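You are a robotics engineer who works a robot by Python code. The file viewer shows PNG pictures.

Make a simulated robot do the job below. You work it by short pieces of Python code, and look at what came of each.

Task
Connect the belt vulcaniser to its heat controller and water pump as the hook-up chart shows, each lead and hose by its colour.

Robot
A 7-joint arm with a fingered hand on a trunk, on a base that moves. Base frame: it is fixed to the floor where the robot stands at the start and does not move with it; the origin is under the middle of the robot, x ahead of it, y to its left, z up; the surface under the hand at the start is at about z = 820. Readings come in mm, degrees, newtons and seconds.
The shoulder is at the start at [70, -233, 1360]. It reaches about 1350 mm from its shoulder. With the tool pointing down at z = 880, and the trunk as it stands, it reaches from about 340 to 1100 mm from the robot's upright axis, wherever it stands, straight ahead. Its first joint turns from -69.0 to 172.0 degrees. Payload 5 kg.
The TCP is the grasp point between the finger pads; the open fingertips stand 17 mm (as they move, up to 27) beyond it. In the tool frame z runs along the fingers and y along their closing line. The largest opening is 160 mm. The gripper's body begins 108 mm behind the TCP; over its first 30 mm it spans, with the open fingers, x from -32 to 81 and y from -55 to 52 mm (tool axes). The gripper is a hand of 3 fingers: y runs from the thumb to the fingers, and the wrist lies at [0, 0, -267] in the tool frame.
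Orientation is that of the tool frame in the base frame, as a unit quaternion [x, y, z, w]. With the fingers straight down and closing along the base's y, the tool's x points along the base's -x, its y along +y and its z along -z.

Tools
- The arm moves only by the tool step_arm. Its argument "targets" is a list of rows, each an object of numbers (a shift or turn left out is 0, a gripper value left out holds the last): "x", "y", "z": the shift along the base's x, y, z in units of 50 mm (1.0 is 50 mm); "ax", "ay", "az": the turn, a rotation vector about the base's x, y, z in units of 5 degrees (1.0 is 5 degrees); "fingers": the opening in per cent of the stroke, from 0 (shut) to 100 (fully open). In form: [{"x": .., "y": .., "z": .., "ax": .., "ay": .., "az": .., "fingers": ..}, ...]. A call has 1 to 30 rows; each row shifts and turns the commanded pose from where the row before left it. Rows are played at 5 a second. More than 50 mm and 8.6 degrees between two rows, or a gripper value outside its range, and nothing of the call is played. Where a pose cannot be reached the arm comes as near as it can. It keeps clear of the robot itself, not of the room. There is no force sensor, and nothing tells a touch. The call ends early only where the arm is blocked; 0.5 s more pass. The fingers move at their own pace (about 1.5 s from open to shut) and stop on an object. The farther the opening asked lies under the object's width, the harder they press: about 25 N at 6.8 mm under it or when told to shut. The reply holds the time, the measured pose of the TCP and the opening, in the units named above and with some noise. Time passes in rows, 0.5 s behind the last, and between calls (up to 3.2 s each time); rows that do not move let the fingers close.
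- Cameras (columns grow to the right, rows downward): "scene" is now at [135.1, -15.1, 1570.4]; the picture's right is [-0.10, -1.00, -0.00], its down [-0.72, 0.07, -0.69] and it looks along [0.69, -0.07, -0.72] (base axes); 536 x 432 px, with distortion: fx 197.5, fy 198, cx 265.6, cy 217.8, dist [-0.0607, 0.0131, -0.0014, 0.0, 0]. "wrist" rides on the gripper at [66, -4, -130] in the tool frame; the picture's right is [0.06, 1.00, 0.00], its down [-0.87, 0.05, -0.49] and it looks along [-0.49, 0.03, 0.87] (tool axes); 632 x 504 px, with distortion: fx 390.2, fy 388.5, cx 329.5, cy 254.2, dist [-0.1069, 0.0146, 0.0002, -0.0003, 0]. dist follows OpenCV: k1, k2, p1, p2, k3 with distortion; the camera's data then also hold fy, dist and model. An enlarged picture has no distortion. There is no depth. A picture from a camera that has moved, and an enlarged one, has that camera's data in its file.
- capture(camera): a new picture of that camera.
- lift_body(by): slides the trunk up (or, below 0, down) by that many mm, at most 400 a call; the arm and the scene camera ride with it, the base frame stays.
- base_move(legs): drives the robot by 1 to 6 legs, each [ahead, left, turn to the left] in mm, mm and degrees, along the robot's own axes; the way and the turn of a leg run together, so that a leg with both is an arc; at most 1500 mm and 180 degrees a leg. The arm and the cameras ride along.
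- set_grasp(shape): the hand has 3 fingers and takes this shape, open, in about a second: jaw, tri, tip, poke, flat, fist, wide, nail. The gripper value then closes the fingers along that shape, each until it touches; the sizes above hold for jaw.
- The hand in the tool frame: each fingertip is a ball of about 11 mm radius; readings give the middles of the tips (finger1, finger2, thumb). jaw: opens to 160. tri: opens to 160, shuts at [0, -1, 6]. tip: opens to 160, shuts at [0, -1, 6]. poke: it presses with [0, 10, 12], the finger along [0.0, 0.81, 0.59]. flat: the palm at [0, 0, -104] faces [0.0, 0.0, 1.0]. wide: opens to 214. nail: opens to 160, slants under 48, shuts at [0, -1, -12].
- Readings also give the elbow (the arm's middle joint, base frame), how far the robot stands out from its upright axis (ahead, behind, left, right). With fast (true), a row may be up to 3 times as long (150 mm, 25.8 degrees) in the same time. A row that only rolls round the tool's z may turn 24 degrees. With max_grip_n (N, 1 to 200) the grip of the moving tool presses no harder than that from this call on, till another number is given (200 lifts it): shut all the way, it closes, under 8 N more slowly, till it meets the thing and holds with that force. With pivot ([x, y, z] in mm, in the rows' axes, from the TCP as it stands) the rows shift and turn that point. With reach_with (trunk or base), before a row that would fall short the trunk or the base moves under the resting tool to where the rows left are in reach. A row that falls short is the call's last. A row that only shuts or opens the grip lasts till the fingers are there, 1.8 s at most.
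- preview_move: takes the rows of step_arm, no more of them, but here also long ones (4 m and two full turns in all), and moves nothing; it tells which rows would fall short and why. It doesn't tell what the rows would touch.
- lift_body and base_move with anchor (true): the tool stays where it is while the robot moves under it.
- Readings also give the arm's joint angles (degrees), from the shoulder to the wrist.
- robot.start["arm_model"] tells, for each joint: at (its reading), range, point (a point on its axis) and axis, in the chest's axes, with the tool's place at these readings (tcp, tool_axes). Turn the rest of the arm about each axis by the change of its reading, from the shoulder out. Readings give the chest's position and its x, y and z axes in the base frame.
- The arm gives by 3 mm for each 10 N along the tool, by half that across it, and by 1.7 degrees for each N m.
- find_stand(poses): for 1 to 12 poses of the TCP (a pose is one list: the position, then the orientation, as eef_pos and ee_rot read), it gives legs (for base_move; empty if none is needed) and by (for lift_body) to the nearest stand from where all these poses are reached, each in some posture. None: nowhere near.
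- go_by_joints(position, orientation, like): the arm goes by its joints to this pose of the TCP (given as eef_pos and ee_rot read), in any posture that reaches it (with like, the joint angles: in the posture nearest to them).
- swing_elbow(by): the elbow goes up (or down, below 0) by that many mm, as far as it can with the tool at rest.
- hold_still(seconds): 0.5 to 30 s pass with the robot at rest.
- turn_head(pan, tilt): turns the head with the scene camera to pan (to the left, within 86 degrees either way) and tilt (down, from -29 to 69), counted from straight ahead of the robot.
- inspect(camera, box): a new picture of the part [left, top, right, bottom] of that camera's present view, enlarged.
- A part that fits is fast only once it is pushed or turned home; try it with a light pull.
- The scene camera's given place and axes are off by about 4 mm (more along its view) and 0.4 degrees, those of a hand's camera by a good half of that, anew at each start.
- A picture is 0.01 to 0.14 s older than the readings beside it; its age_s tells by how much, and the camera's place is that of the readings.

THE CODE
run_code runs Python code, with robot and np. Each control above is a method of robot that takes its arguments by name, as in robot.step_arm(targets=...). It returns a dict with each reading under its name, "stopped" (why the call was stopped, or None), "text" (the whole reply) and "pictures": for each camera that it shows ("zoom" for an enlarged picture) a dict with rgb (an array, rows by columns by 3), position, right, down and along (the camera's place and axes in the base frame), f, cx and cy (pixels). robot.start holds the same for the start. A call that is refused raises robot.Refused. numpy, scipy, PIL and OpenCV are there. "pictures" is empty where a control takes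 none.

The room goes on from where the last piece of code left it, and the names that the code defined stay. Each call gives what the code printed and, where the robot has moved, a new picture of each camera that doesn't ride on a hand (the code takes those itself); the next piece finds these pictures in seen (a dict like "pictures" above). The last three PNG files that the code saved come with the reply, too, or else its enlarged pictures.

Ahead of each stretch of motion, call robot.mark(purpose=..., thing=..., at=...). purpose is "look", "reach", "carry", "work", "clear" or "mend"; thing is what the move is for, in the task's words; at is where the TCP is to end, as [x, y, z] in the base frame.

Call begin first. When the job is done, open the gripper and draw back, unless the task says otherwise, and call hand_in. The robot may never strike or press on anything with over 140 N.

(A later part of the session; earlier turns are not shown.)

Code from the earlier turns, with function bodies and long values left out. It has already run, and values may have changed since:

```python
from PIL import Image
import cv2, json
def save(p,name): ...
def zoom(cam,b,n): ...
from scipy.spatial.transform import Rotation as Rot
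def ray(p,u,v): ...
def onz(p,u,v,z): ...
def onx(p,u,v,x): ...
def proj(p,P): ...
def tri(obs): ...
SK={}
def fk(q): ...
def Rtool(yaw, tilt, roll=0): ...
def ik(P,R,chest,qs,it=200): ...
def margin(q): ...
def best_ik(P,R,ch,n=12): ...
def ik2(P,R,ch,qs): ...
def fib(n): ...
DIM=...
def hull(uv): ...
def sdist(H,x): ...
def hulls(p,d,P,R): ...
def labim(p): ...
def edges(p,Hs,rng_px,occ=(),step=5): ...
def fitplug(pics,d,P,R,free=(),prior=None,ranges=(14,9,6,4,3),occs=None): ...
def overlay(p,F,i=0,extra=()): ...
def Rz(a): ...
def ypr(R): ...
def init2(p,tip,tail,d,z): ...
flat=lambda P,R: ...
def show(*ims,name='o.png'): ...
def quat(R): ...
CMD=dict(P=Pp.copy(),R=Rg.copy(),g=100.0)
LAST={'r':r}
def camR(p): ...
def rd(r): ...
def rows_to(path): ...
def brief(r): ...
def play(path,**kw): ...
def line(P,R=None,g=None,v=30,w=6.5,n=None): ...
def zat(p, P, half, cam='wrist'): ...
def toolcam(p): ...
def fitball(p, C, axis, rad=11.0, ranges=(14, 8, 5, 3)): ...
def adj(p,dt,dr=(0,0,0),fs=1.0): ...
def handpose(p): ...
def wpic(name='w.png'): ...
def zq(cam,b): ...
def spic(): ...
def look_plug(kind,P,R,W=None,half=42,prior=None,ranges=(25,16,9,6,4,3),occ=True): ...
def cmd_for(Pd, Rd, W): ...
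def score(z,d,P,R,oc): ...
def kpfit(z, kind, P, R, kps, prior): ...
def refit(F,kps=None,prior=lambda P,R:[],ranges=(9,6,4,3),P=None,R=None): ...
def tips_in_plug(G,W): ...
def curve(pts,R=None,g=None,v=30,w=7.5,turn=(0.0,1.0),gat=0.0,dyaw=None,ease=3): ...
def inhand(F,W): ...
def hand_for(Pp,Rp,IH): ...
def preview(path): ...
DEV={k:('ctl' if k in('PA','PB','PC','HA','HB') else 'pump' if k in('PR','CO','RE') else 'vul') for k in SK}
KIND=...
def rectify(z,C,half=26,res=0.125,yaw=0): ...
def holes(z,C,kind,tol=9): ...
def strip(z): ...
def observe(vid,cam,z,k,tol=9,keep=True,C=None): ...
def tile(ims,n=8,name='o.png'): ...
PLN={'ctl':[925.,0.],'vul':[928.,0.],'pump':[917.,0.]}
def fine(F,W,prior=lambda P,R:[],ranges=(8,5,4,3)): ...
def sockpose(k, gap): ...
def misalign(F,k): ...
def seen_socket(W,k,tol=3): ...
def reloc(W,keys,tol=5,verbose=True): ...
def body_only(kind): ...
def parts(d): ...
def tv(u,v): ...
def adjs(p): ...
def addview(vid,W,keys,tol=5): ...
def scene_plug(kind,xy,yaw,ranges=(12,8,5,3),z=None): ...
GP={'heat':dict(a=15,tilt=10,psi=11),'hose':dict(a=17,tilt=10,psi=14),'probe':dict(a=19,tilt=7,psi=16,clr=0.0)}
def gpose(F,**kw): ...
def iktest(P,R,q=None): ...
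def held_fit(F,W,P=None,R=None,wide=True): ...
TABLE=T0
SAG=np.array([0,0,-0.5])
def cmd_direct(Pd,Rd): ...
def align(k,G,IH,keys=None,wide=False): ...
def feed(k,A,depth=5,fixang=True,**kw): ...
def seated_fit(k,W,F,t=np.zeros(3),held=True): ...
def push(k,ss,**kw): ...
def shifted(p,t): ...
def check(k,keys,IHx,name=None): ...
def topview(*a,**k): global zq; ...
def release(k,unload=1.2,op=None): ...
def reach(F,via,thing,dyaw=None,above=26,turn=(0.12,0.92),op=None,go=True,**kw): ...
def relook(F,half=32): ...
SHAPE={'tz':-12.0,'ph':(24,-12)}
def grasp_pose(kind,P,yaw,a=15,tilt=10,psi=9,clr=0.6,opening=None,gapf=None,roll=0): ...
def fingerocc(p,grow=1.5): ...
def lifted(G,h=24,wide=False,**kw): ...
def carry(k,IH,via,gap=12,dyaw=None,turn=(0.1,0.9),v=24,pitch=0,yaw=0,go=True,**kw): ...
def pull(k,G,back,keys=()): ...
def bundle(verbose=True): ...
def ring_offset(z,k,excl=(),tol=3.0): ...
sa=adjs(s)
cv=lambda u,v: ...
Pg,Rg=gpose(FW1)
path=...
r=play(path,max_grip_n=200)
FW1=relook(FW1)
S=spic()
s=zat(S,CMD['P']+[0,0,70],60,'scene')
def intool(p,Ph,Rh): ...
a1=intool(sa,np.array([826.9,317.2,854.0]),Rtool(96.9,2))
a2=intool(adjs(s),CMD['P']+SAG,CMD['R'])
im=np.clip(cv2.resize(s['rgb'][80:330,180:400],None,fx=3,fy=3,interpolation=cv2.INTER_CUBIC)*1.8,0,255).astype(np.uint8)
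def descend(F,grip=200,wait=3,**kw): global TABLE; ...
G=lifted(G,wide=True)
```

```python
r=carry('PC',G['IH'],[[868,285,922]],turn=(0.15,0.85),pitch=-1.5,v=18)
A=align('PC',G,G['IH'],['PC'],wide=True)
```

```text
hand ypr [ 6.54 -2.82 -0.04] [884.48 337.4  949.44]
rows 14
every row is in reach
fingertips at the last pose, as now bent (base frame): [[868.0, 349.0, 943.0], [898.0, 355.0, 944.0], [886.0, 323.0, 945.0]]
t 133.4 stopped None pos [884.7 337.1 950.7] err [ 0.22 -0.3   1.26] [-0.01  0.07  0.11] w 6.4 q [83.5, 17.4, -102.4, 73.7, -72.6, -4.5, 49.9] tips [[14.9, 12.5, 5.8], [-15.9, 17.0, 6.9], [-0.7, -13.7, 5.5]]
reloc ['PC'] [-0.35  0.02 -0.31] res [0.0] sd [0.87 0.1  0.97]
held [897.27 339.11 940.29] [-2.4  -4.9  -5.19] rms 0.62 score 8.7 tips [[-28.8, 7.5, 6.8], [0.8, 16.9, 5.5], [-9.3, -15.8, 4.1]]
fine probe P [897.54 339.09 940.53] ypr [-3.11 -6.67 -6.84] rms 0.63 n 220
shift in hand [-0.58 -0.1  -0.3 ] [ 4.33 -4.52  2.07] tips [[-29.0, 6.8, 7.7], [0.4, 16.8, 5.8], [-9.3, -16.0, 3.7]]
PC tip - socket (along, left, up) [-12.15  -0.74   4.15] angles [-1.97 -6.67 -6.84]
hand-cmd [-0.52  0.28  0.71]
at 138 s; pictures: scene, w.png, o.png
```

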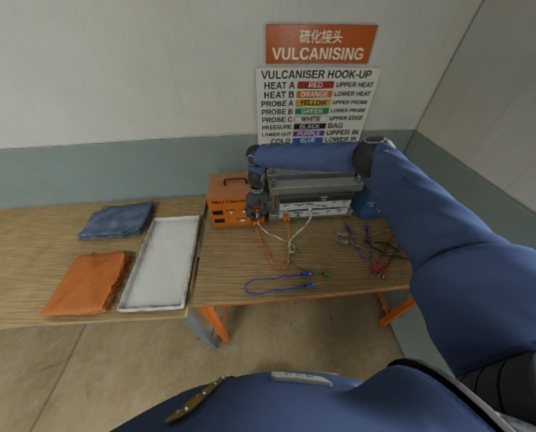

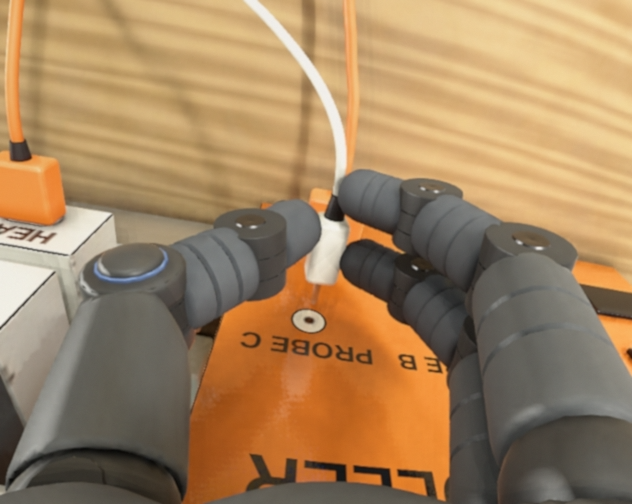

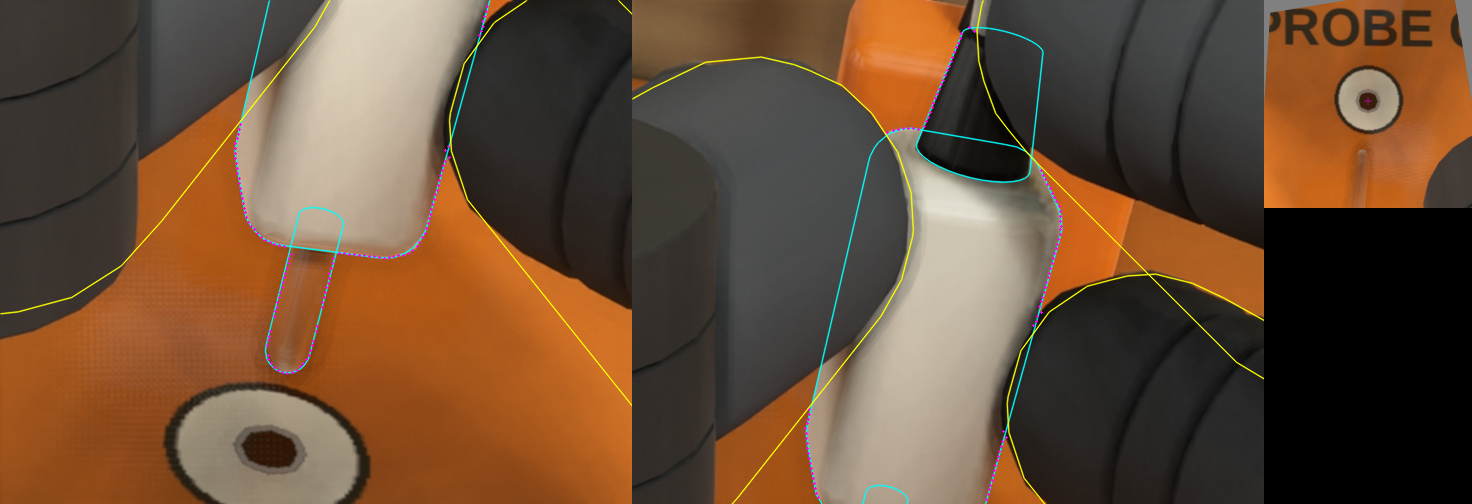

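```python
def level(k,A,gap=5,keep=(0,-1.5)):
    d=DIM[KIND[k]]; Rs=Rz(PLN[DEV[k]][1]); e=A['e']; tip=A['P']+A['t']+A['R']@[d['L']/2+d['Lp'],0,0]
    Ph,Rh=handpose(A['W']); Ph=Ph+A['t']; a=ypr(Rs.T@A['R'])
    dR=Rs@Rot.from_euler('ZYX',[keep[0],keep[1],a[2] if KIND[k]!='heat' else 0],degrees=True).as_matrix()@A['R'].T
    P1=CMD['P']+(tip+dR@(Ph-tip)-Ph)-Rs@[e[0]+gap,e[1],e[2]]; R1=dR@CMD['R']; print('level',P1-CMD['P'],Rot.from_matrix(dR).as_rotvec(degrees=True),'hand',ypr(R1@Rtool(0,0).T))
    return play(line(P1,R1,n=3))
robot.mark(purpose='work',thing='white lead into PROBE C',at=(CMD['P']+[26,0,-3]).tolist())
r=level('PC',A,5,(-0.5,-2.0))
A=align('PC',A,A['IH'],['PC'])
e=A['e']
if abs(e[1])<1.5 and abs(e[2])<2 and A['rms']<0.9:
    r=feed('PC',A,5,fixang=False); Gc=check('PC',[],A['IH'],'w.png')
```

```text
level [ 7.85 -0.5  -0.77] [0.19 4.67 1.47] hand [8.01 1.78 0.74]
t 139.3 stopped None pos [891.1 336.5 949.3] err [-1.23 -0.4   0.63] [ 0.07  0.01 -0.08] w 6.4 q [85.4, 14.6, -106.5, 67.8, -72.5, 3.9, 46.3] tips [[15.0, 12.1, 4.9], [-15.9, 17.0, 6.9], [-0.7, -13.7, 5.5]]
reloc ['PC'] [0.01 0.09 0.02] res [0.0] sd [0.77 0.12 1.04]
fine probe P [903.58 338.56 937.33] ypr [-2.35 -3.07 -7.43] rms 0.68 n 221
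shift in hand [ 0.45 -0.04  0.18] [ 0.95 -1.01  0.52] tips [[-28.4, 6.0, 9.3], [0.8, 16.8, 6.2], [-8.6, -16.1, 3.8]]
PC tip - socket (along, left, up) [-5.58 -0.68 -0.52] angles [-1.21 -3.07 -7.43]
hand-cmd [-0.62  0.09 -0.17]
correction [0.01 0.68 0.52] [-0.  0. -0.]
t 140.4 stopped None pos [900.3 336.4 949.8] err [-2.62 -0.97  0.61] [ 0.07  0.01 -0.08] w 6.1 q [87.6, 13.2, -110.8, 66.5, -70.0, 7.7, 46.8] tips [[14.8, 11.7, 5.2], [-14.8, 16.3, 6.9], [-0.7, -13.7, 5.5]]
PC face of plug - socket [-9.42  0.34 -0.2 ] angles [-1.61 -3.61 -8.69] rms 0.58 n 164
ring [-0.16  1.04] score 0.38 120 t [ 0.   -0.33 -0.67] -> [-0.62 -0.26 -0.76]
PC face of plug - socket [-10.06   0.39  -0.27] angles [-1.66 -3.8  -8.66] rms 0.57 n 165
hand - cmd [-1.46  0.26 -0.15] tips [[-27.7, 5.3, 9.1], [0.2, 15.8, 6.2], [-8.0, -16.2, 3.3]]
at 140 s; pictures: scene, w.png, o.png
```

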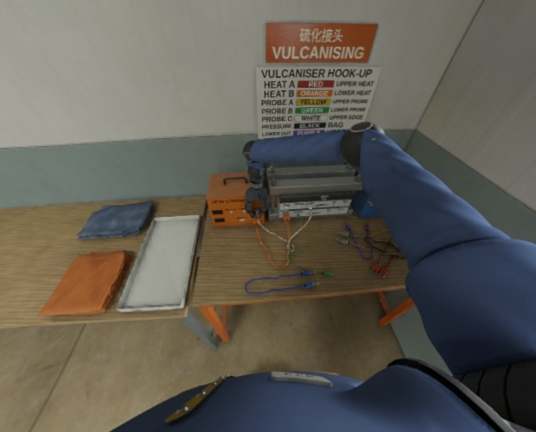

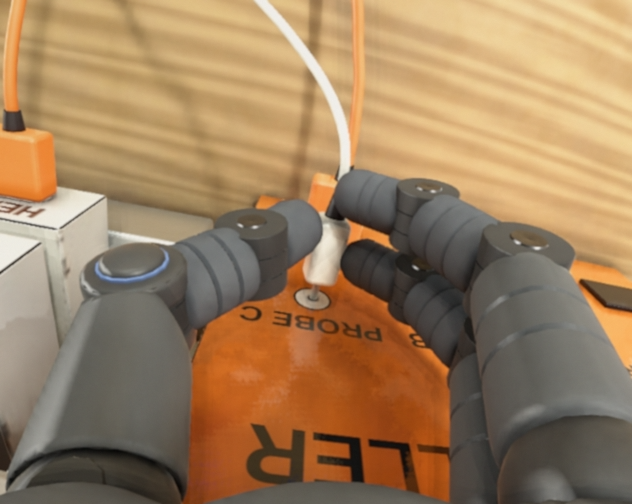

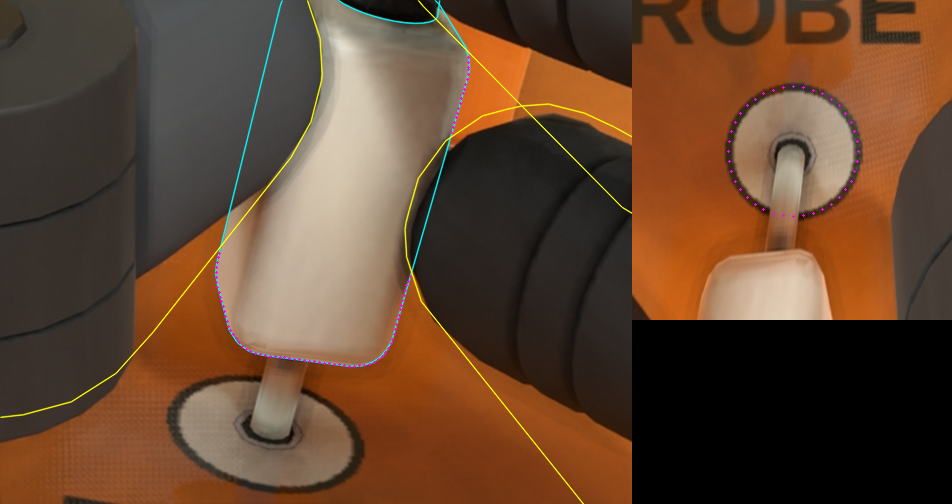

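```python
r=push('PC',(2,5,8,11,13,14.5),max_grip_n=15)
Gc=check('PC',[],Gc['IH'],'w.png')
```

```text
t 142.0 stopped None pos [913.6 336.5 952.6] err [-3.82 -0.58  3.41] [0.05 0.35 0.04] w 5.8 q [87.4, 11.9, -111.1, 62.9, -70.4, 9.3, 44.6] tips [[16.0, 12.3, 6.1], [-15.1, 15.8, 6.6], [0.0, -9.7, 3.6]]
PC face of plug - socket [2.04 0.52 0.06] angles [-3.79  0.26 10.07] rms 1.0 n 120
ring [-0.32  0.8 ] score 0.09 6 t [ 0.   -1.   -1.21] -> [ 0.  -0.5 -0.6]
PC face of plug - socket [2.22 0.95 0.31] angles [-3.98  0.53 10.02] rms 1.11 n 126
hand - cmd [-4.1   1.09  0.91] tips [[-30.3, 6.0, 3.7], [-0.9, 16.1, 0.5], [-9.6, -11.2, 8.5]]
at 142 s; pictures: scene, w.png, o.png
```

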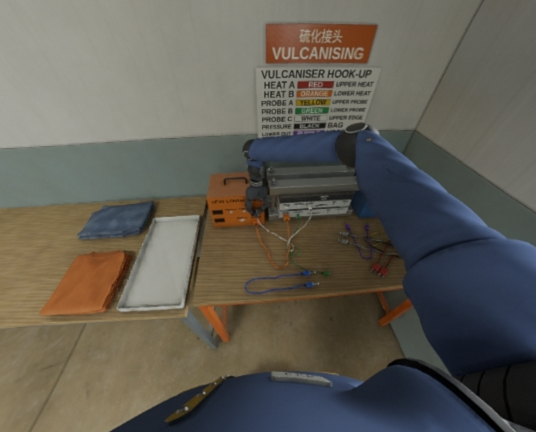

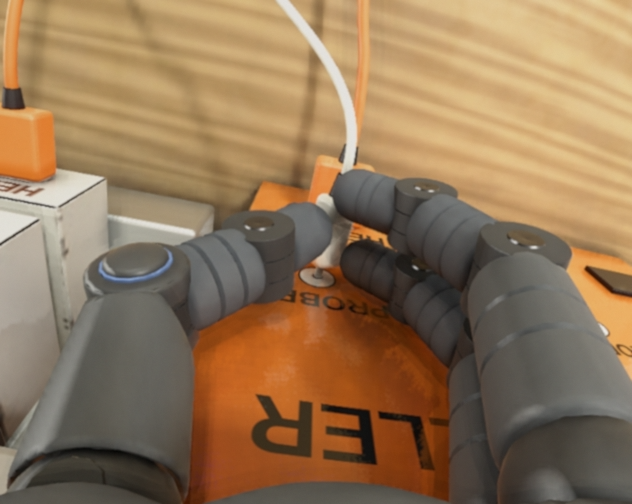

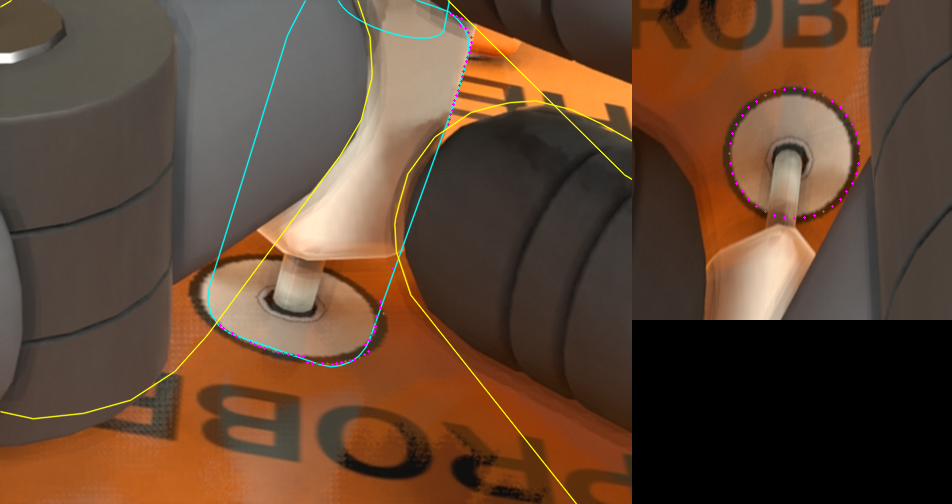

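```python
W=wpic(None); Ph,Rh=handpose(W); k='PC'
z=zat(W,SK[k],26); o,sc,cnt,px,im=ring_offset(z,k,fingerocc(z,1.0),tol=4); oo,d=ray(z,*px); t=(np.eye(3)-np.outer(d,d))@(SK[k]-oo); print(o,sc,t,Ph+t-CMD['P'])
best=None; d_=body_only('probe'); z=zat(W,SK[k]-[20,0,0],34); oc=fingerocc(z,.3); Rs=Rz(PLN['ctl'][1])
for gap in np.arange(4,13,.5):
    for roll in range(-45,45,5):
        for pit in (-6,-3,0):
            for yw in (-4,-2,0,2):
                R=Rs@Rot.from_euler('ZYX',[yw,pit,roll],degrees=True).as_matrix(); P=SK[k]-t-R@[15+gap,0,0]; s_=score(z,d_,P,R,oc)
                if best is None or s_>best[0]: best=(s_,P,R,gap,roll,pit,yw)
print(best[0],best[3:])
Gx=seated_fit(k,W,dict(P=best[1],R=best[2]),t); print(tips_in_plug(Gx,W).round(1)); show(Gx['im'])
```

```text
[1.12 1.76] 0.31852050556856043 [-0.73 -1.24 -0.55] [-4.8   0.43  0.96]
9.776993 (np.float64(7.0), -25, -6, -2)
PC face of plug - socket [-7.52  0.2   0.05] angles [ -1.48  -0.42 -26.75] rms 0.54 n 116
[[-20.9   4.1   8.4]
 [  8.9  13.2  10.9]
 [ -1.  -13.2   1.3]]
at 142 s; pictures: o.png
```

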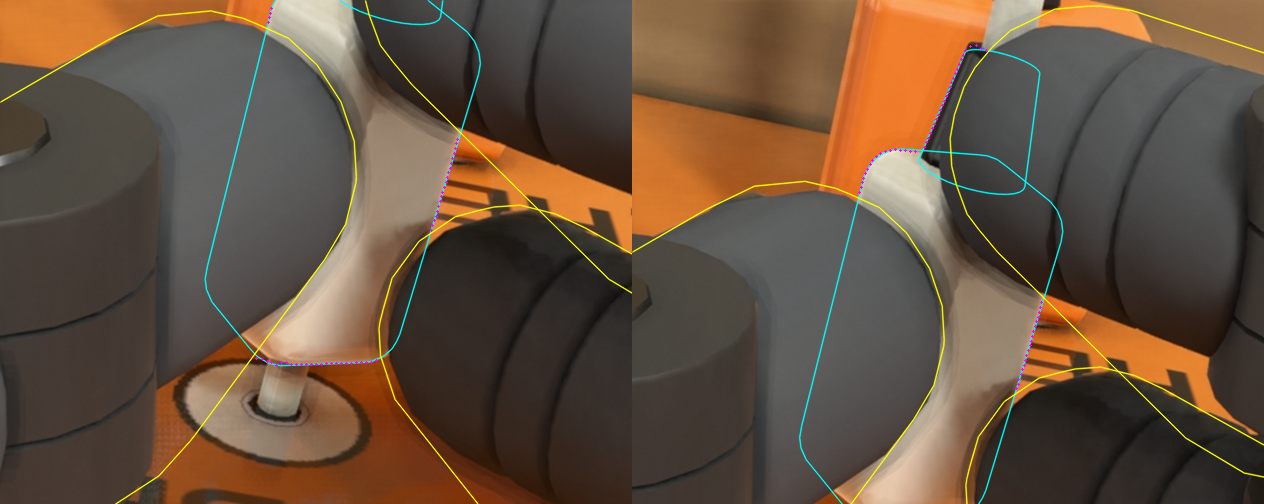

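```python
def regrip_pose(k,gap,a,tilt,psi,dz=0.3,dy=0):
    d=DIM[KIND[k]]; Rs=Rz(PLN[DEV[k]][1]); P=SK[k]-Rs@[d['L']/2+gap,0,0]; R=Rs@Rtool(psi,tilt); s,c=np.sin(np.radians(psi)),np.cos(np.radians(psi))
    yf=(d['W']+21.7-15*s)/c/2-0.3
    return P+Rs@[d['L']/2-a,d['W']/2+10.2+dy,dz]-R@[-15,yf,SHAPE['tz']],R
robot.mark(purpose='mend',thing='white plug in PROBE C: grip anew and press home',at=[912,337,944])
r=play([(CMD['P']-[4.3,0,0],CMD['R'],None),(CMD['P']-[4.3,0,0],CMD['R'],23/1.6)],max_grip_n=200)
Pg,Rg=regrip_pose('PC',7.5,14.5,3,7,dz=0.5); print(Pg-CMD['P'])
r=play(line(Pg,Rg,n=3))
W=wpic(); Gx=check('PC',[],inhand(dict(P=Gx['P']+t,R=Gx['R']),W))
```

```text
t 143.7 stopped None pos [913.1 336.5 949.8] err [-0.02 -0.58  0.61] [ 0.19 -0.1  -0.21] w 24.5 q [87.4, 12.4, -110.9, 64.1, -70.0, 8.3, 45.4] tips [[15.5, 22.8, 6.4], [-15.5, 23.1, 5.7], [-0.1, -23.7, 5.2]]
[-10.36   0.36  -4.07]
t 144.8 stopped None pos [902.5 337.7 945.7] err [-0.26  0.26  0.58] [-0.27  0.   -0.13] w 24.5 q [87.2, 15.1, -110.1, 71.4, -67.6, 1.1, 51.7] tips [[14.8, 21.4, 5.6], [-15.5, 23.1, 5.7], [0.3, -23.6, 4.8]]
PC face of plug - socket [-7.91 -0.11  0.49] angles [ -0.14  -3.51 -34.95] rms 0.54 n 393
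ring [-0.16 -0.16] score 0.44 97 t [ 0.   -0.96  0.32] -> [ 0.17 -0.78  0.27]
PC face of plug - socket [-7.76  0.07  0.46] angles [ -0.15  -3.5  -34.99] rms 0.54 n 388
hand - cmd [-0.4   0.81 -0.76] tips [[-29.8, 15.0, 11.4], [0.1, 19.6, 14.3], [-9.9, -20.5, -12.8]]
at 145 s; pictures: scene, w.png, o.png
```

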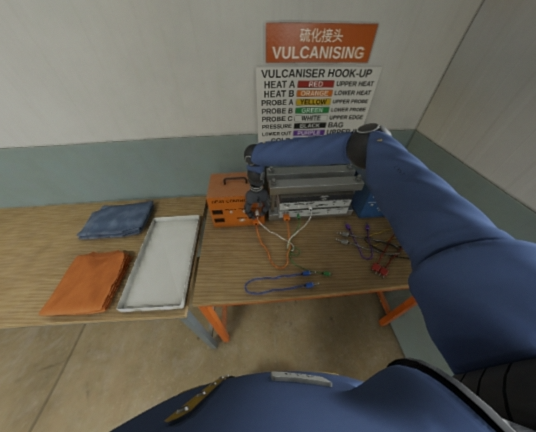

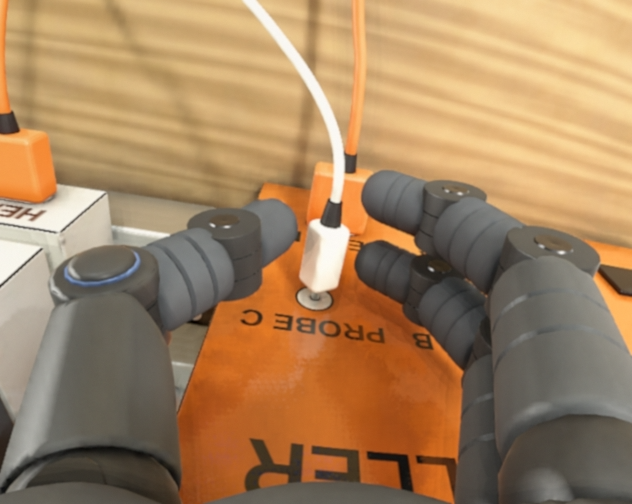

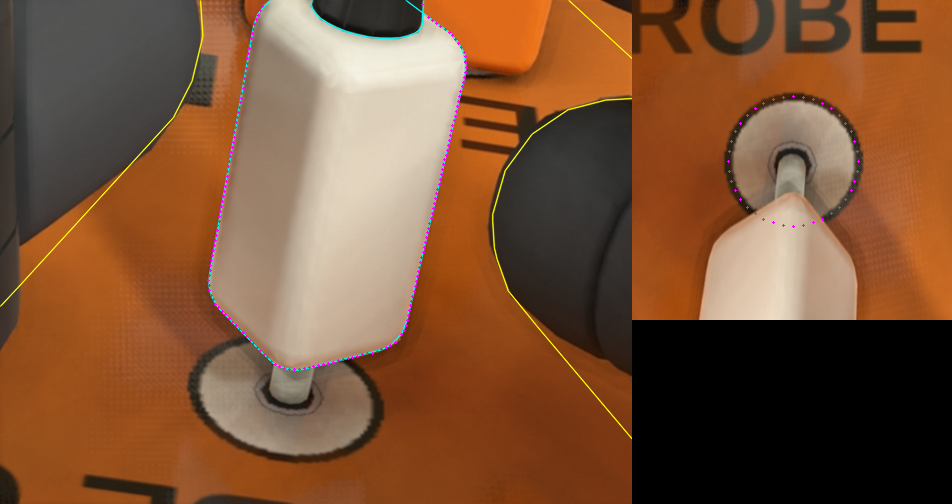

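```python
P0=CMD['P'].copy(); r=play([(P0+[0,-0.5,0],CMD['R'],0)]+[(P0+[0,-0.5,0],CMD['R'],None)]*2+[(P0+[0,-0.5,0.6],CMD['R'],None)],max_grip_n=20)
def seat_search(k,W,gaps,rolls=range(-45,45,7)):
    Ph,Rh=handpose(W); z=zat(W,SK[k],26); o,sc,cnt,px,im=ring_offset(z,k,fingerocc(z,1.0),tol=4); oo,d=ray(z,*px); t=(np.eye(3)-np.outer(d,d))@(SK[k]-oo)
    d_=body_only(KIND[k]); z=zat(W,SK[k]-[20,0,0],34); oc=fingerocc(z,.3); Rs=Rz(PLN[DEV[k]][1]); best=None
    for gap in gaps:
        for roll in (rolls if KIND[k]!='heat' else [0]):
            for pit in (-3,0,3):
                for yw in (-2,0,2):
                    R=Rs@Rot.from_euler('ZYX',[yw,pit,roll],degrees=True).as_matrix(); P=SK[k]-t-R@[d_['L']/2+gap,0,0]; s_=score(z,d_,P,R,oc)
                    if best is None or s_>best[0]: best=(s_,P,R)
    return inhand(dict(P=best[1],R=best[2]),W)
W=wpic(None); Gx=check('PC',[],seat_search('PC',W,np.arange(4,11,.7)),'w.png')
```

```text
t 146.5 stopped None pos [902.5 336.5 945.7] err [-0.26 -0.44 -0.02] [-0.15  0.01 -0.13] w 9.3 q [87.3, 15.3, -110.0, 71.6, -67.6, 1.1, 51.7] tips [[14.7, 9.9, 6.9], [-15.6, 16.5, 6.3], [0.5, -16.9, 3.7]]
PC face of plug - socket [-2.37  0.24  0.1 ] angles [-0.62 -2.02  3.54] rms 1.08 n 178
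ring [0.32 0.8 ] score 0.4 69 t [ 0.    0.21 -0.14] -> [-0.41 -0.16 -0.43]
PC face of plug - socket [-3.   -0.14  0.03] angles [-0.55 -1.68  3.51] rms 1.06 n 180
hand - cmd [-0.78 -0.52 -0.7 ] tips [[-33.4, 5.4, -1.0], [-4.3, 15.9, -0.3], [-15.9, -19.1, 4.0]]
at 146 s; pictures: scene, w.png, o.png
```

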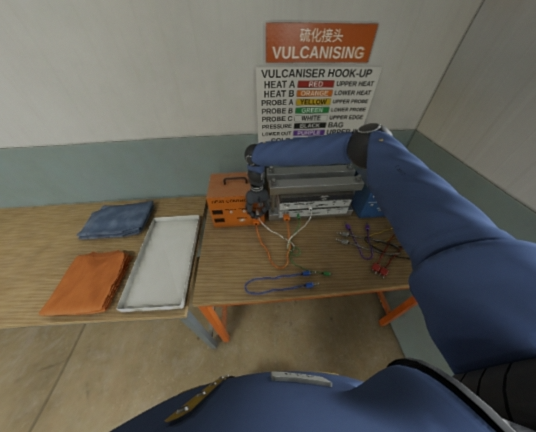

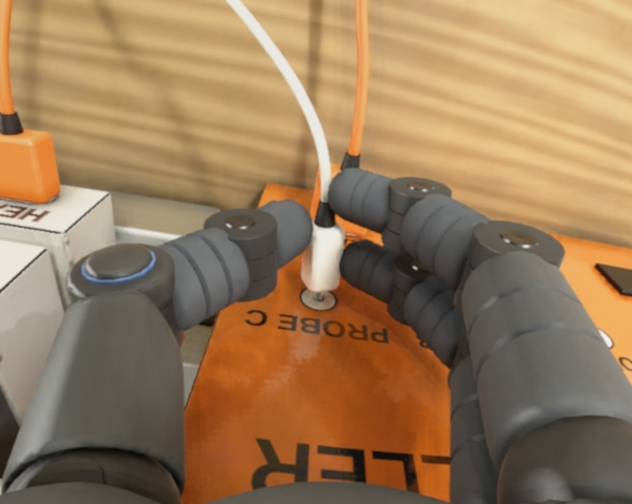

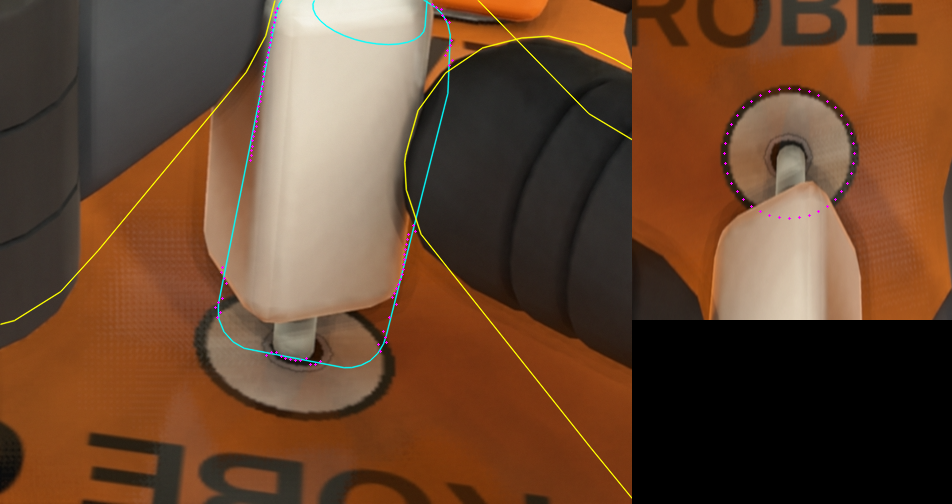

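```python
r=robot.hold_still(seconds=0.5); LAST['r']=r; brief(r)
W=wpic(None); R=Rz(-1.14)@Rot.from_euler('ZYX',[3,-2,-27],degrees=True).as_matrix(); P=SK['PC']-R@[22,0,0]+[.4,.2,.4]
Gx=check('PC',[],inhand(dict(P=P,R=R),W))
```

```text
t 147.0 stopped None pos [902.5 336.5 945.8] err [-0.26 -0.44  0.08] [-0.27  0.   -0.13] w 8.9 q [87.3, 15.3, -110.0, 71.6, -67.6, 1.1, 51.7] tips [[14.8, 9.0, 6.5], [-15.6, 16.5, 6.3], [0.5, -16.9, 3.7]]
PC face of plug - socket [-7.26 -0.51  0.81] angles [  5.48  -2.46 -24.67] rms 0.75 n 250
ring [0.4  0.72] score 0.4 93 t [ 0.    0.26 -0.2 ] -> [-0.39 -0.18 -0.44]
PC face of plug - socket [-7.72 -0.97  0.64] angles [  5.48  -2.39 -24.41] rms 0.75 n 247
hand - cmd [-0.85 -0.63 -0.61] tips [[-28.0, 9.2, 3.6], [2.2, 16.5, 7.6], [-13.0, -15.3, -4.2]]
at 147 s; pictures: scene, o.png
```

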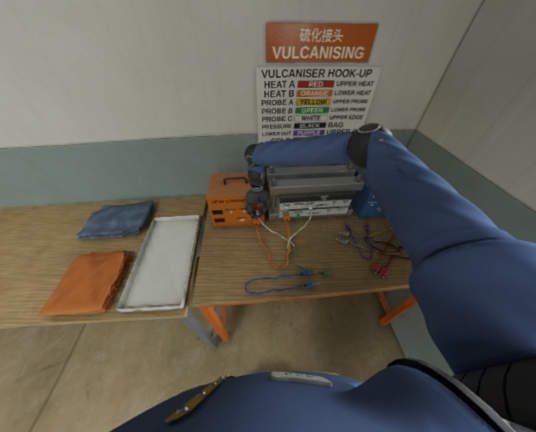

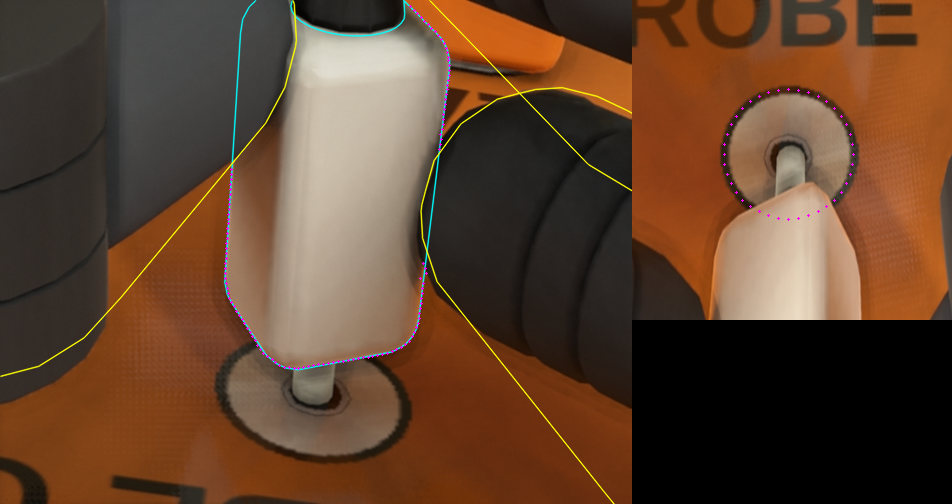

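```python
def straighten(k,G,frac=1.0):
    Rs=Rz(PLN[DEV[k]][1]); a=ypr(Rs.T@G['R']); dR=Rs@Rot.from_euler('ZYX',[a[0]*(1-frac),a[1]*(1-frac),a[2]],degrees=True).as_matrix()@G['R'].T
    Ph,_=handpose(G['W']); Ph=Ph+G['t']; c=SK[k]+Rs@[2,0,0]; return CMD['P']+(c+dR@(Ph-c)-Ph),dR@CMD['R']
P1,R1=straighten('PC',Gx,0.9); print(P1-CMD['P']); n=Rz(-1.14)[:,0]
r=play(line(P1,R1,n=2)+[(P1+n*s_,R1,None) for s_ in (2.5,5,7.5,9.5,11.5)])
Gc=check('PC',[],Gx['IH'],'w.png')
```

```text
[0.24 3.27 1.42]
t 148.6 stopped None pos [909.7 339.7 946.1] err [-4.8  -0.29 -1.04] [-0.18  0.62  0.1 ] w 8.1 q [86.6, 13.0, -109.3, 65.9, -70.2, 4.3, 53.2] tips [[14.8, 9.0, 6.5], [-14.9, 14.0, 6.1], [0.5, -16.9, 3.7]]
PC face of plug - socket [ 0.04 -0.27  0.6 ] angles [  0.67  -1.81 -20.54] rms 0.66 n 209
ring [-0.32  0.88] score 0.32 62 t [0.   0.3  0.49] -> [-0.29  0.61  0.06]
PC face of plug - socket [-0.45  0.    0.41] angles [  0.62  -1.53 -19.95] rms 0.58 n 208
hand - cmd [-4.4   0.02 -1.26] tips [[-27.4, 9.5, 4.1], [2.1, 15.1, 5.8], [-12.3, -15.3, -2.2]]
at 149 s; pictures: scene, w.png, o.png
```

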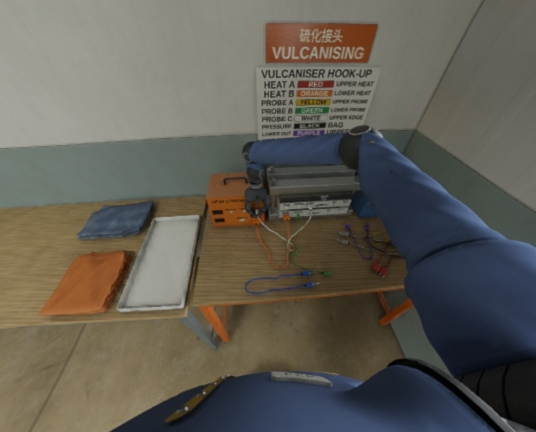

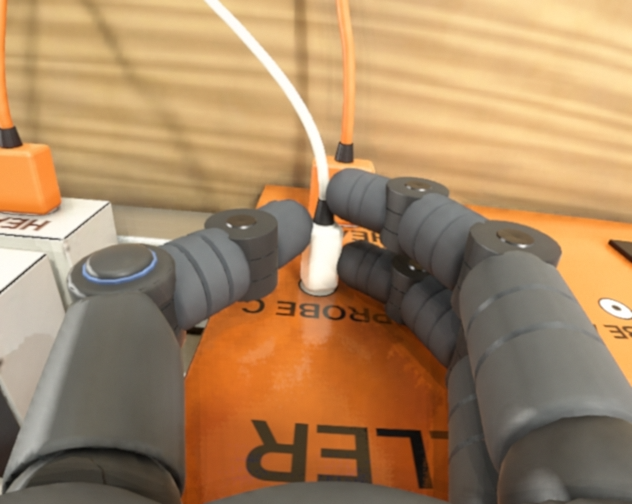

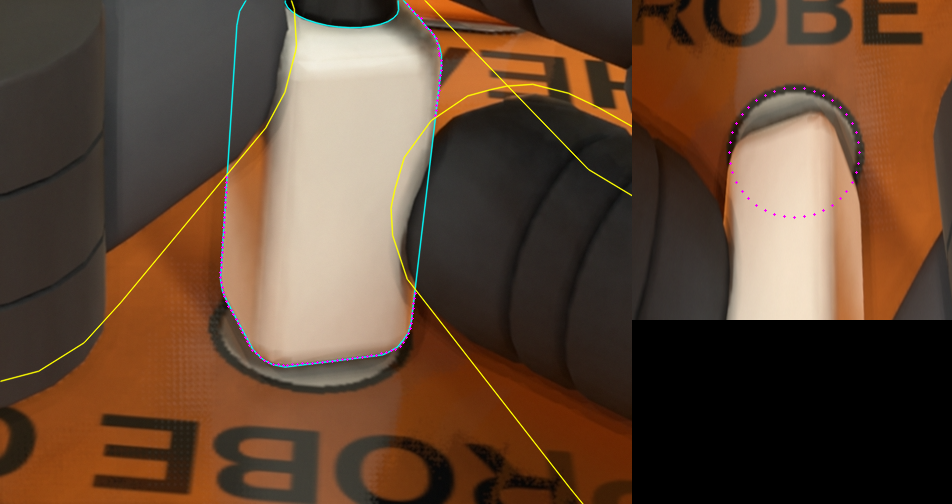

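```python
Gd=pull('PC',Gc,5.8)
top=topview()
```

```text
t 149.6 stopped None pos [909.5 339.9 947.6] err [ 0.8  -0.2   0.46] [-0.18  0.16  0.1 ] w 8.0 q [86.7, 13.5, -109.1, 67.0, -70.1, 3.6, 53.9] tips [[14.8, 9.0, 6.5], [-14.6, 15.6, 5.8], [-0.7, -17.4, 4.7]]
PC face of plug - socket [0.05 0.48 0.69] angles [  0.56  -1.7  -19.89] rms 0.72 n 228
ring [0.4  0.88] score 0.32 61 t [-0.   -0.71 -0.24] -> [-0.46 -1.11 -0.45]
PC face of plug - socket [-0.49  0.07  0.58] angles [  0.56  -1.61 -19.72] rms 0.65 n 231
hand - cmd [ 0.41  0.08 -0.56] tips [[-28.3, 9.4, 4.5], [0.9, 16.2, 7.2], [-12.0, -15.6, -2.7]]
at 150 s; pictures: scene, o.png, top.png
```

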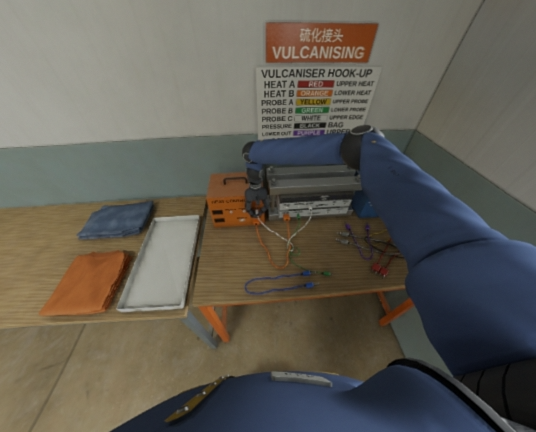

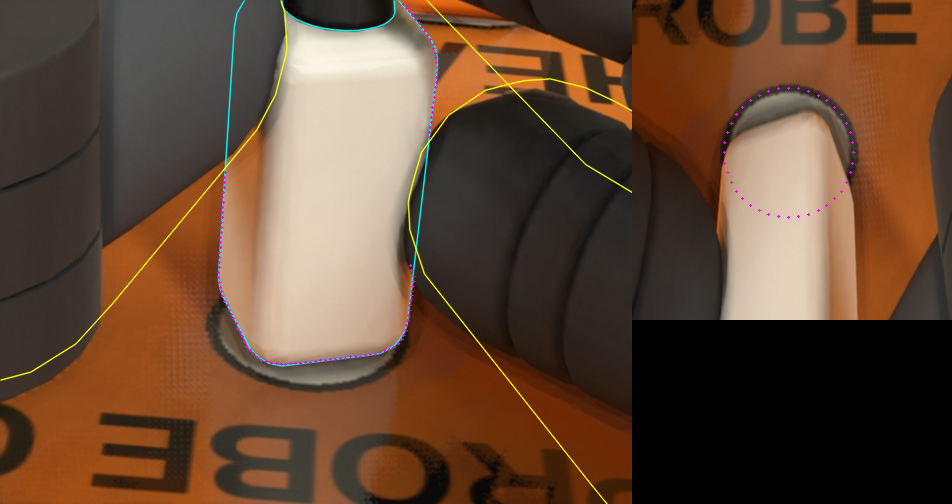

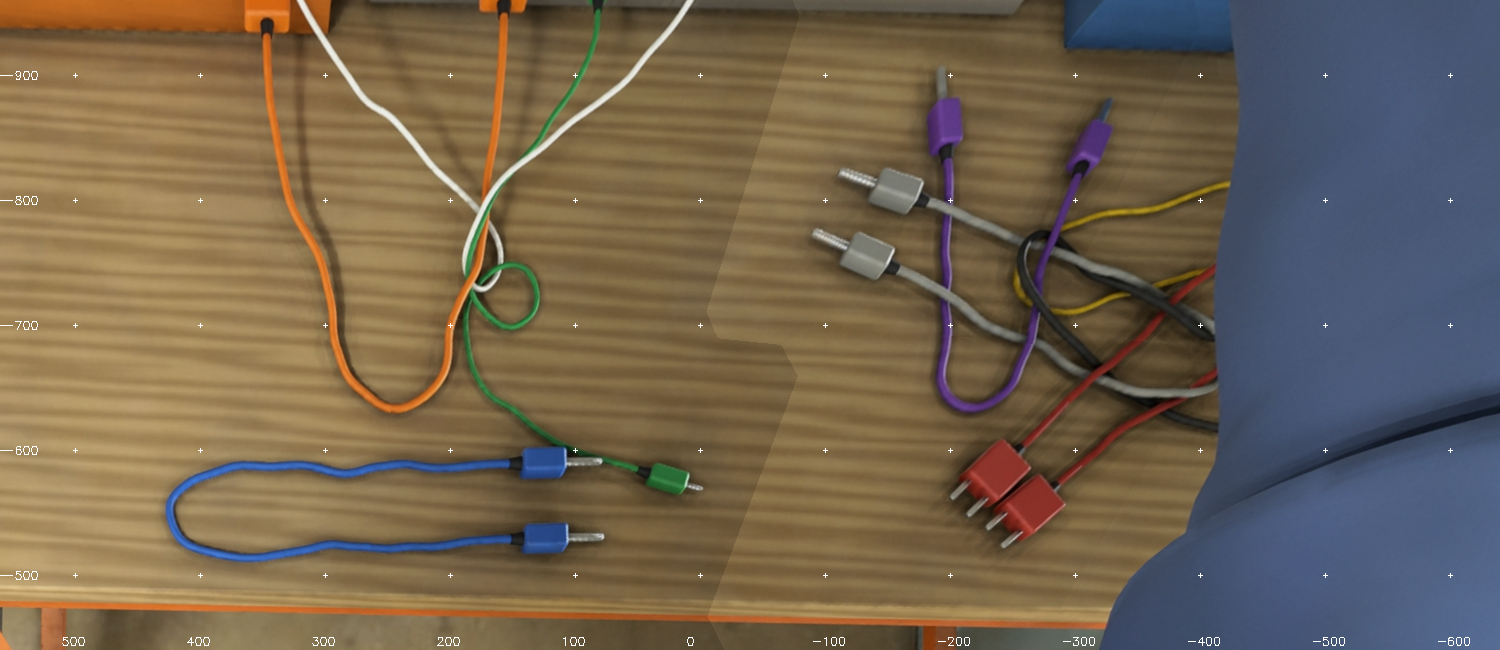

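```python
FR1=scene_plug('heat',[552,-264],130); FR2=scene_plug('heat',[580,-238],131); show(FR1['im'],FR2['im'])
print(FR1['R'].T@(FR2['P']-FR1['P']))
Pg,Rg=gpose(FR1); q=iktest(Pg,Rg,[70,60,-105,105,-55,0,-100])
for P,yaw,tilt in (([620,-330,1050],100,15),([660,-350,1200],60,35),([680,-350,1350],30,55),([700,-350,1490],15,75),([720,0,1490],15,75),([800,250,1200],12,40)):
    q=iktest(P,Rtool(yaw,tilt),np.degrees(q))
```

```text
scene heat [ 552.27 -260.37  828.8 ] 130.5 rms 0.28
scene heat [ 579.57 -232.71  828.8 ] 133.2 rms 0.4
[  3.29 -38.73  -0.03]
ik [  70.   73. -103.   90.  -63.    3. -126.] 0.0 elbow [ 257. -379. 1425.]
ik [ 102.   78. -117.   85.  -75.   19.  -93.] 0.0 elbow [ 222. -394. 1513.]
ik [ 95.  88. -94.  83. -74.  31. -59.] 0.0 elbow [ 136. -410. 1503.]
ik [ 71. 103. -69. 101. -39.  28. -15.] 0.0 elbow [  -7. -405. 1543.]
ik [ 77. 109. -71. 110. -18.  15.   3.] 0.0 elbow [ -64. -394. 1544.]
ik [ 51.  91. -36. 138. -33. -26.  22.] 0.0 elbow [ 103. -412. 1518.]
ik [ 102.   44. -106.  123.  -61.  -34.   62.] 0.0 elbow [ 500. -212. 1577.]
at 150 s; pictures: o.png
```

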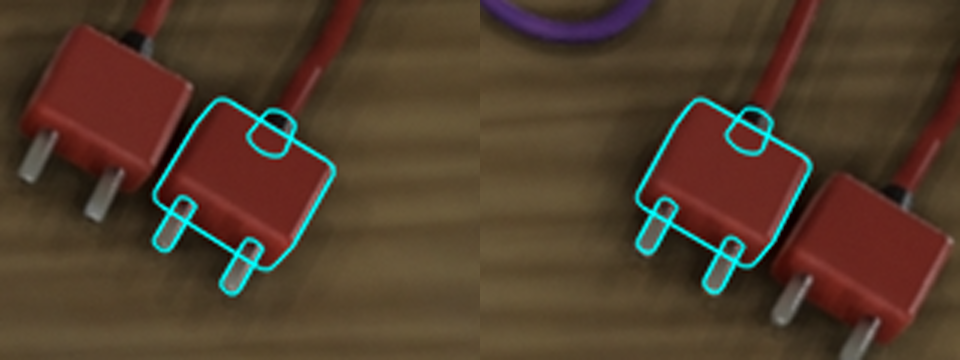

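```python
def thumb_at(F,x,y,z,yt,tilt=9,psi=10):
    R=Rz(ypr(F['R'])[0])@Rtool(psi,tilt); X=F['P']+Rz(ypr(F['R'])[0])@[x,y,0]; X[2]=z; return X-R@[0,yt,5.3],R
r=release('PC',unload=1.0,op=24)
Pl,Rl=thumb_at(FR1,-32,-20,820.5+14.3+26,-40.5)
path=curve([CMD['P']+[-8,0,28],CMD['P']+[-75,-35,50],[590,-230,925],Pl],Rl,g=35,gat=0.25,turn=(0.12,0.92),w=8.3,ease=2.5,v=42); print(len(path)); preview(path)
robot.mark(purpose='reach',thing='red lead, first plug',at=gpose(FR1)[0].tolist())
r=play(path)
FR1=relook(FR1,40); F_=dict(FR2,P=FR2['P']+FR1['P']-np.array([552.27,-260.37,828.8])); FR2=relook(F_,40); print(FR1['R'].T@(FR2['P']-FR1['P'])); show(FR1['im'],FR2['im'])
```

```text
t 150.8 stopped None pos [909.6 340.3 947.3] err [-0.1   0.22  0.16] [-0.18  0.16  0.1 ] w 26.5 q [86.6, 13.4, -109.1, 66.9, -70.0, 3.6, 53.7] tips [[15.4, 23.7, 5.9], [-15.4, 22.9, 5.4], [-0.4, -24.4, 5.3]]
24
every row is in reach
fingertips at the last pose, as now bent (base frame): [[559.0, -331.0, 858.0], [536.0, -312.0, 863.0], [577.0, -285.0, 861.0]]
t 156.2 stopped None pos [ 564.8 -303.3  867. ] err [1.64 0.19 0.97] [0.3  0.27 0.2 ] w 56.1 q [88.5, 73.5, -123.5, 89.8, -60.3, 7.0, -124.6] tips [[14.8, 37.1, 5.5], [-14.2, 39.1, 6.2], [0.0, -39.6, 5.0]]
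relook [ 555.62 -259.31  830.55] [130.82  -0.16   0.01] rms 0.47 score 9.1 hand-cmd [2.89 2.27 1.84]
relook [ 581.84 -229.69  830.7 ] [135.41   0.99  -0.15] rms 0.85 score 5.7 hand-cmd [2.89 2.27 1.84]
[  5.28 -39.2    0.15]
at 156 s; pictures: scene, w.png, o.png
```

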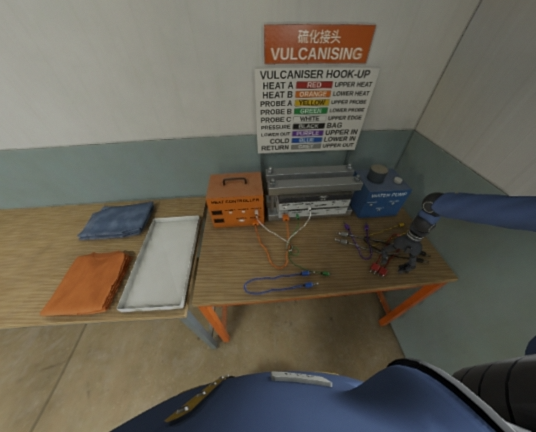

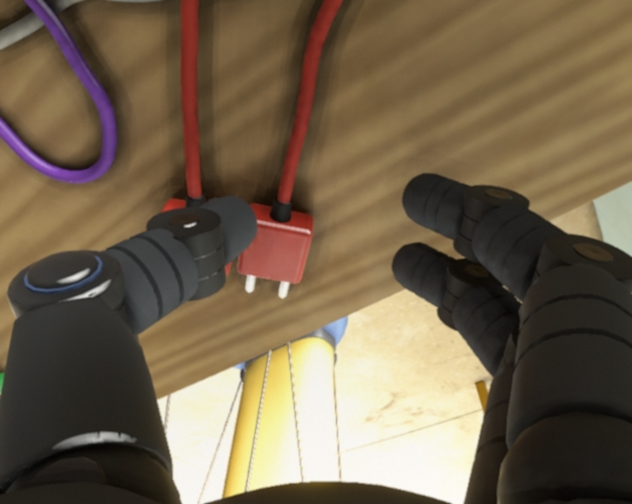

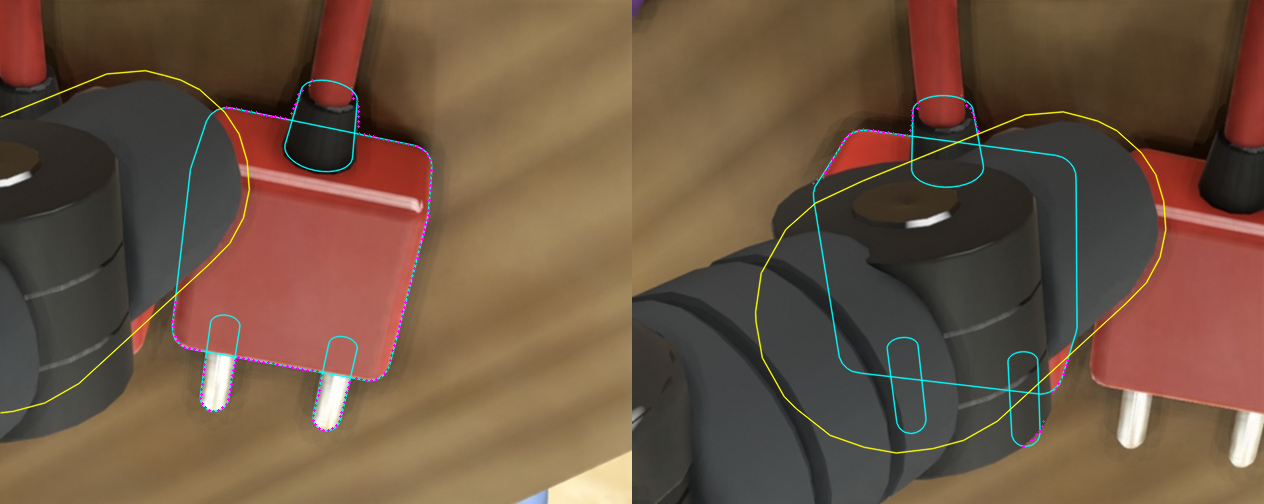

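```python
W=FR1['W']; tb=FR1['P'][2]-9; path=[]
for x,y,h in ((-32,-20,34),(-32,-20,22),(-32,-20.5,15.2),(-31.5,-24,14.8),(-30.5,-31,14.8),(-28,-38,14.8),(-22,-41,14.8),(-15,-40.5,14.8),(-9,-38,14.8),(-6,-36,14.8)):
    P,R=thumb_at(FR1,x,y,tb+h,-39.6); path.append((cmd_for(P,R,W)[0],R,None))
r=play(path)
FR1=relook(FR1,40); print(tips_in_plug(FR1,FR1['W']).round(1))
```

```text
t 158.7 stopped None pos [ 560.  -274.6  841.2] err [ 0.48 -0.79  1.46] [-0.11  0.18 -0.22] w 55.5 q [85.9, 71.9, -123.8, 91.5, -57.1, 5.0, -121.5] tips [[15.7, 35.1, 6.2], [-14.2, 39.1, 6.2], [0.0, -39.6, 5.0]]
relook [ 548.5  -249.87  829.82] [127.4   -3.32  -0.25] rms 0.92 score 6.3 hand-cmd [0.17 0.02 1.44]
[[-47.7  36.5   5.7]
 [-19.6  47.1   8.9]
 [-15.6 -32.8   7.2]]
at 159 s; pictures: scene, w.png, o.png
```

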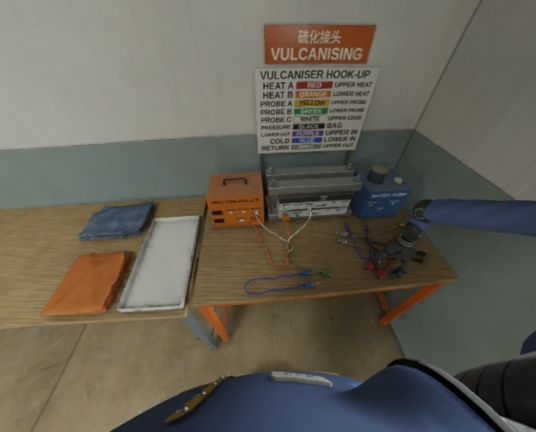

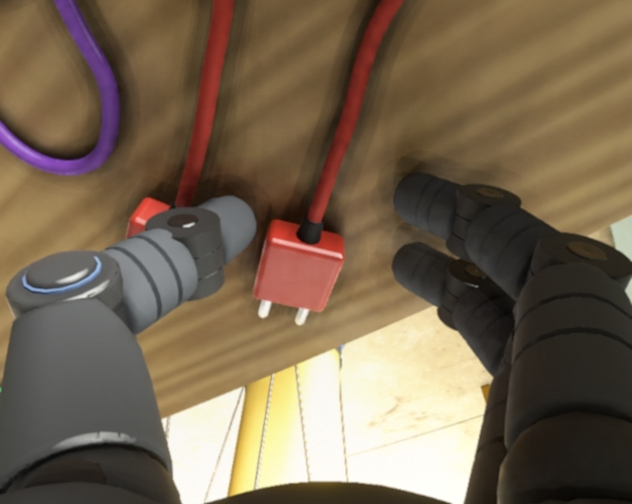

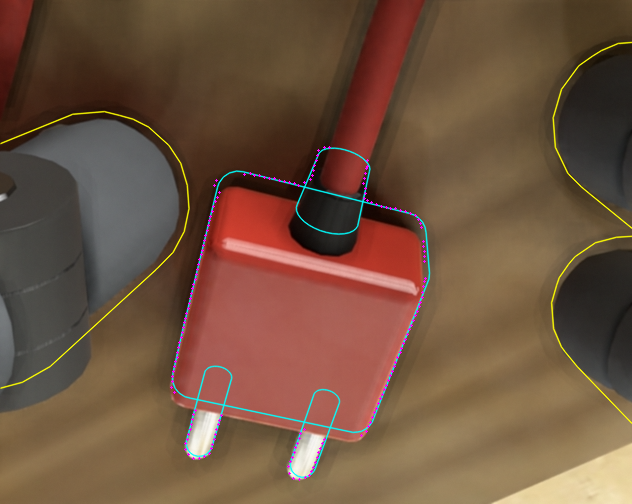

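```python
W=FR1['W']; F=refit(FR1,[((35,-9.5,0),(201,448)),((35,9.5,0),(302,468)),((-27.5,0,0),(343,182))],prior=lambda P,R:np.r_[flat(P,R),(P[2]-830)*1.],ranges=(6,4,3)); F['W']=W; print(tips_in_plug(F,W).round(1))
tb=F['P'][2]-9; path=[]
T0=TABLE; TABLE=tb; Pg,Rg=gpose(F,a=15,tilt=9,psi=11,clr=0.3); TABLE=T0
th=(Pg+Rg@[0,-39.6,5.3]-F['P'])@F['R']; print('thumb if centred',th)
Pg2=Pg+F['R']@[0,-33-th[1],0]; Pc=cmd_for(Pg2,Rg,W)[0]; Pc2=cmd_for(Pg+F['R']@[0,2,0],Rg,W)[0]; print(Pc-CMD['P'])
r=play(line(Pc,Rg,n=3)+[(Pc*.5+Pc2*.5,Rg,24),(Pc2,Rg,24),(Pc2,Rg,0)]+[(Pc2,Rg,None)]*4,max_grip_n=25)
W=wpic(); G=held_fit(F,W); G=fine(G,W); G.update(W=W,IH=inhand(G,W)); print('tips',tips_in_plug(G,W).round(1).tolist()); show(G['im'])
```

```text
heat P [ 546.82 -247.67  829.92] ypr [127.51  -0.29  -0.04] rms 0.47 n 203 score 9.21
[[-50.6  36.6   3. ]
 [-22.7  47.2   7.6]
 [-18.8 -32.7   6.4]]
thumb if centred [  0.87 -39.96   4.7 ]
[-12.83  16.68  -1.3 ]
t 161.6 stopped None pos [ 549.7 -253.6  838.5] err [-0.93  0.51  0.05] [0.24 0.23 0.  ] w 28.3 q [85.2, 72.4, -123.0, 94.1, -56.7, 3.9, -117.7] tips [[15.0, 18.9, 3.1], [-15.2, 27.5, 6.3], [-0.1, -20.8, 2.4]]
held [ 540.31 -245.87  831.06] [119.8   -2.02  -3.57] rms 0.8 score 2.6 tips [[-31.0, 7.7, 4.5], [-5.0, 25.5, 6.5], [-4.1, -25.3, 4.7]]
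fine heat P [ 539.3  -244.96  829.98] ypr [120.39  -1.74  -2.96] rms 0.86 n 78
tips [[-32.2, 7.6, 5.4], [-6.0, 25.1, 7.3], [-5.7, -25.6, 6.1]]
at 162 s; pictures: scene, w.png, o.png
```

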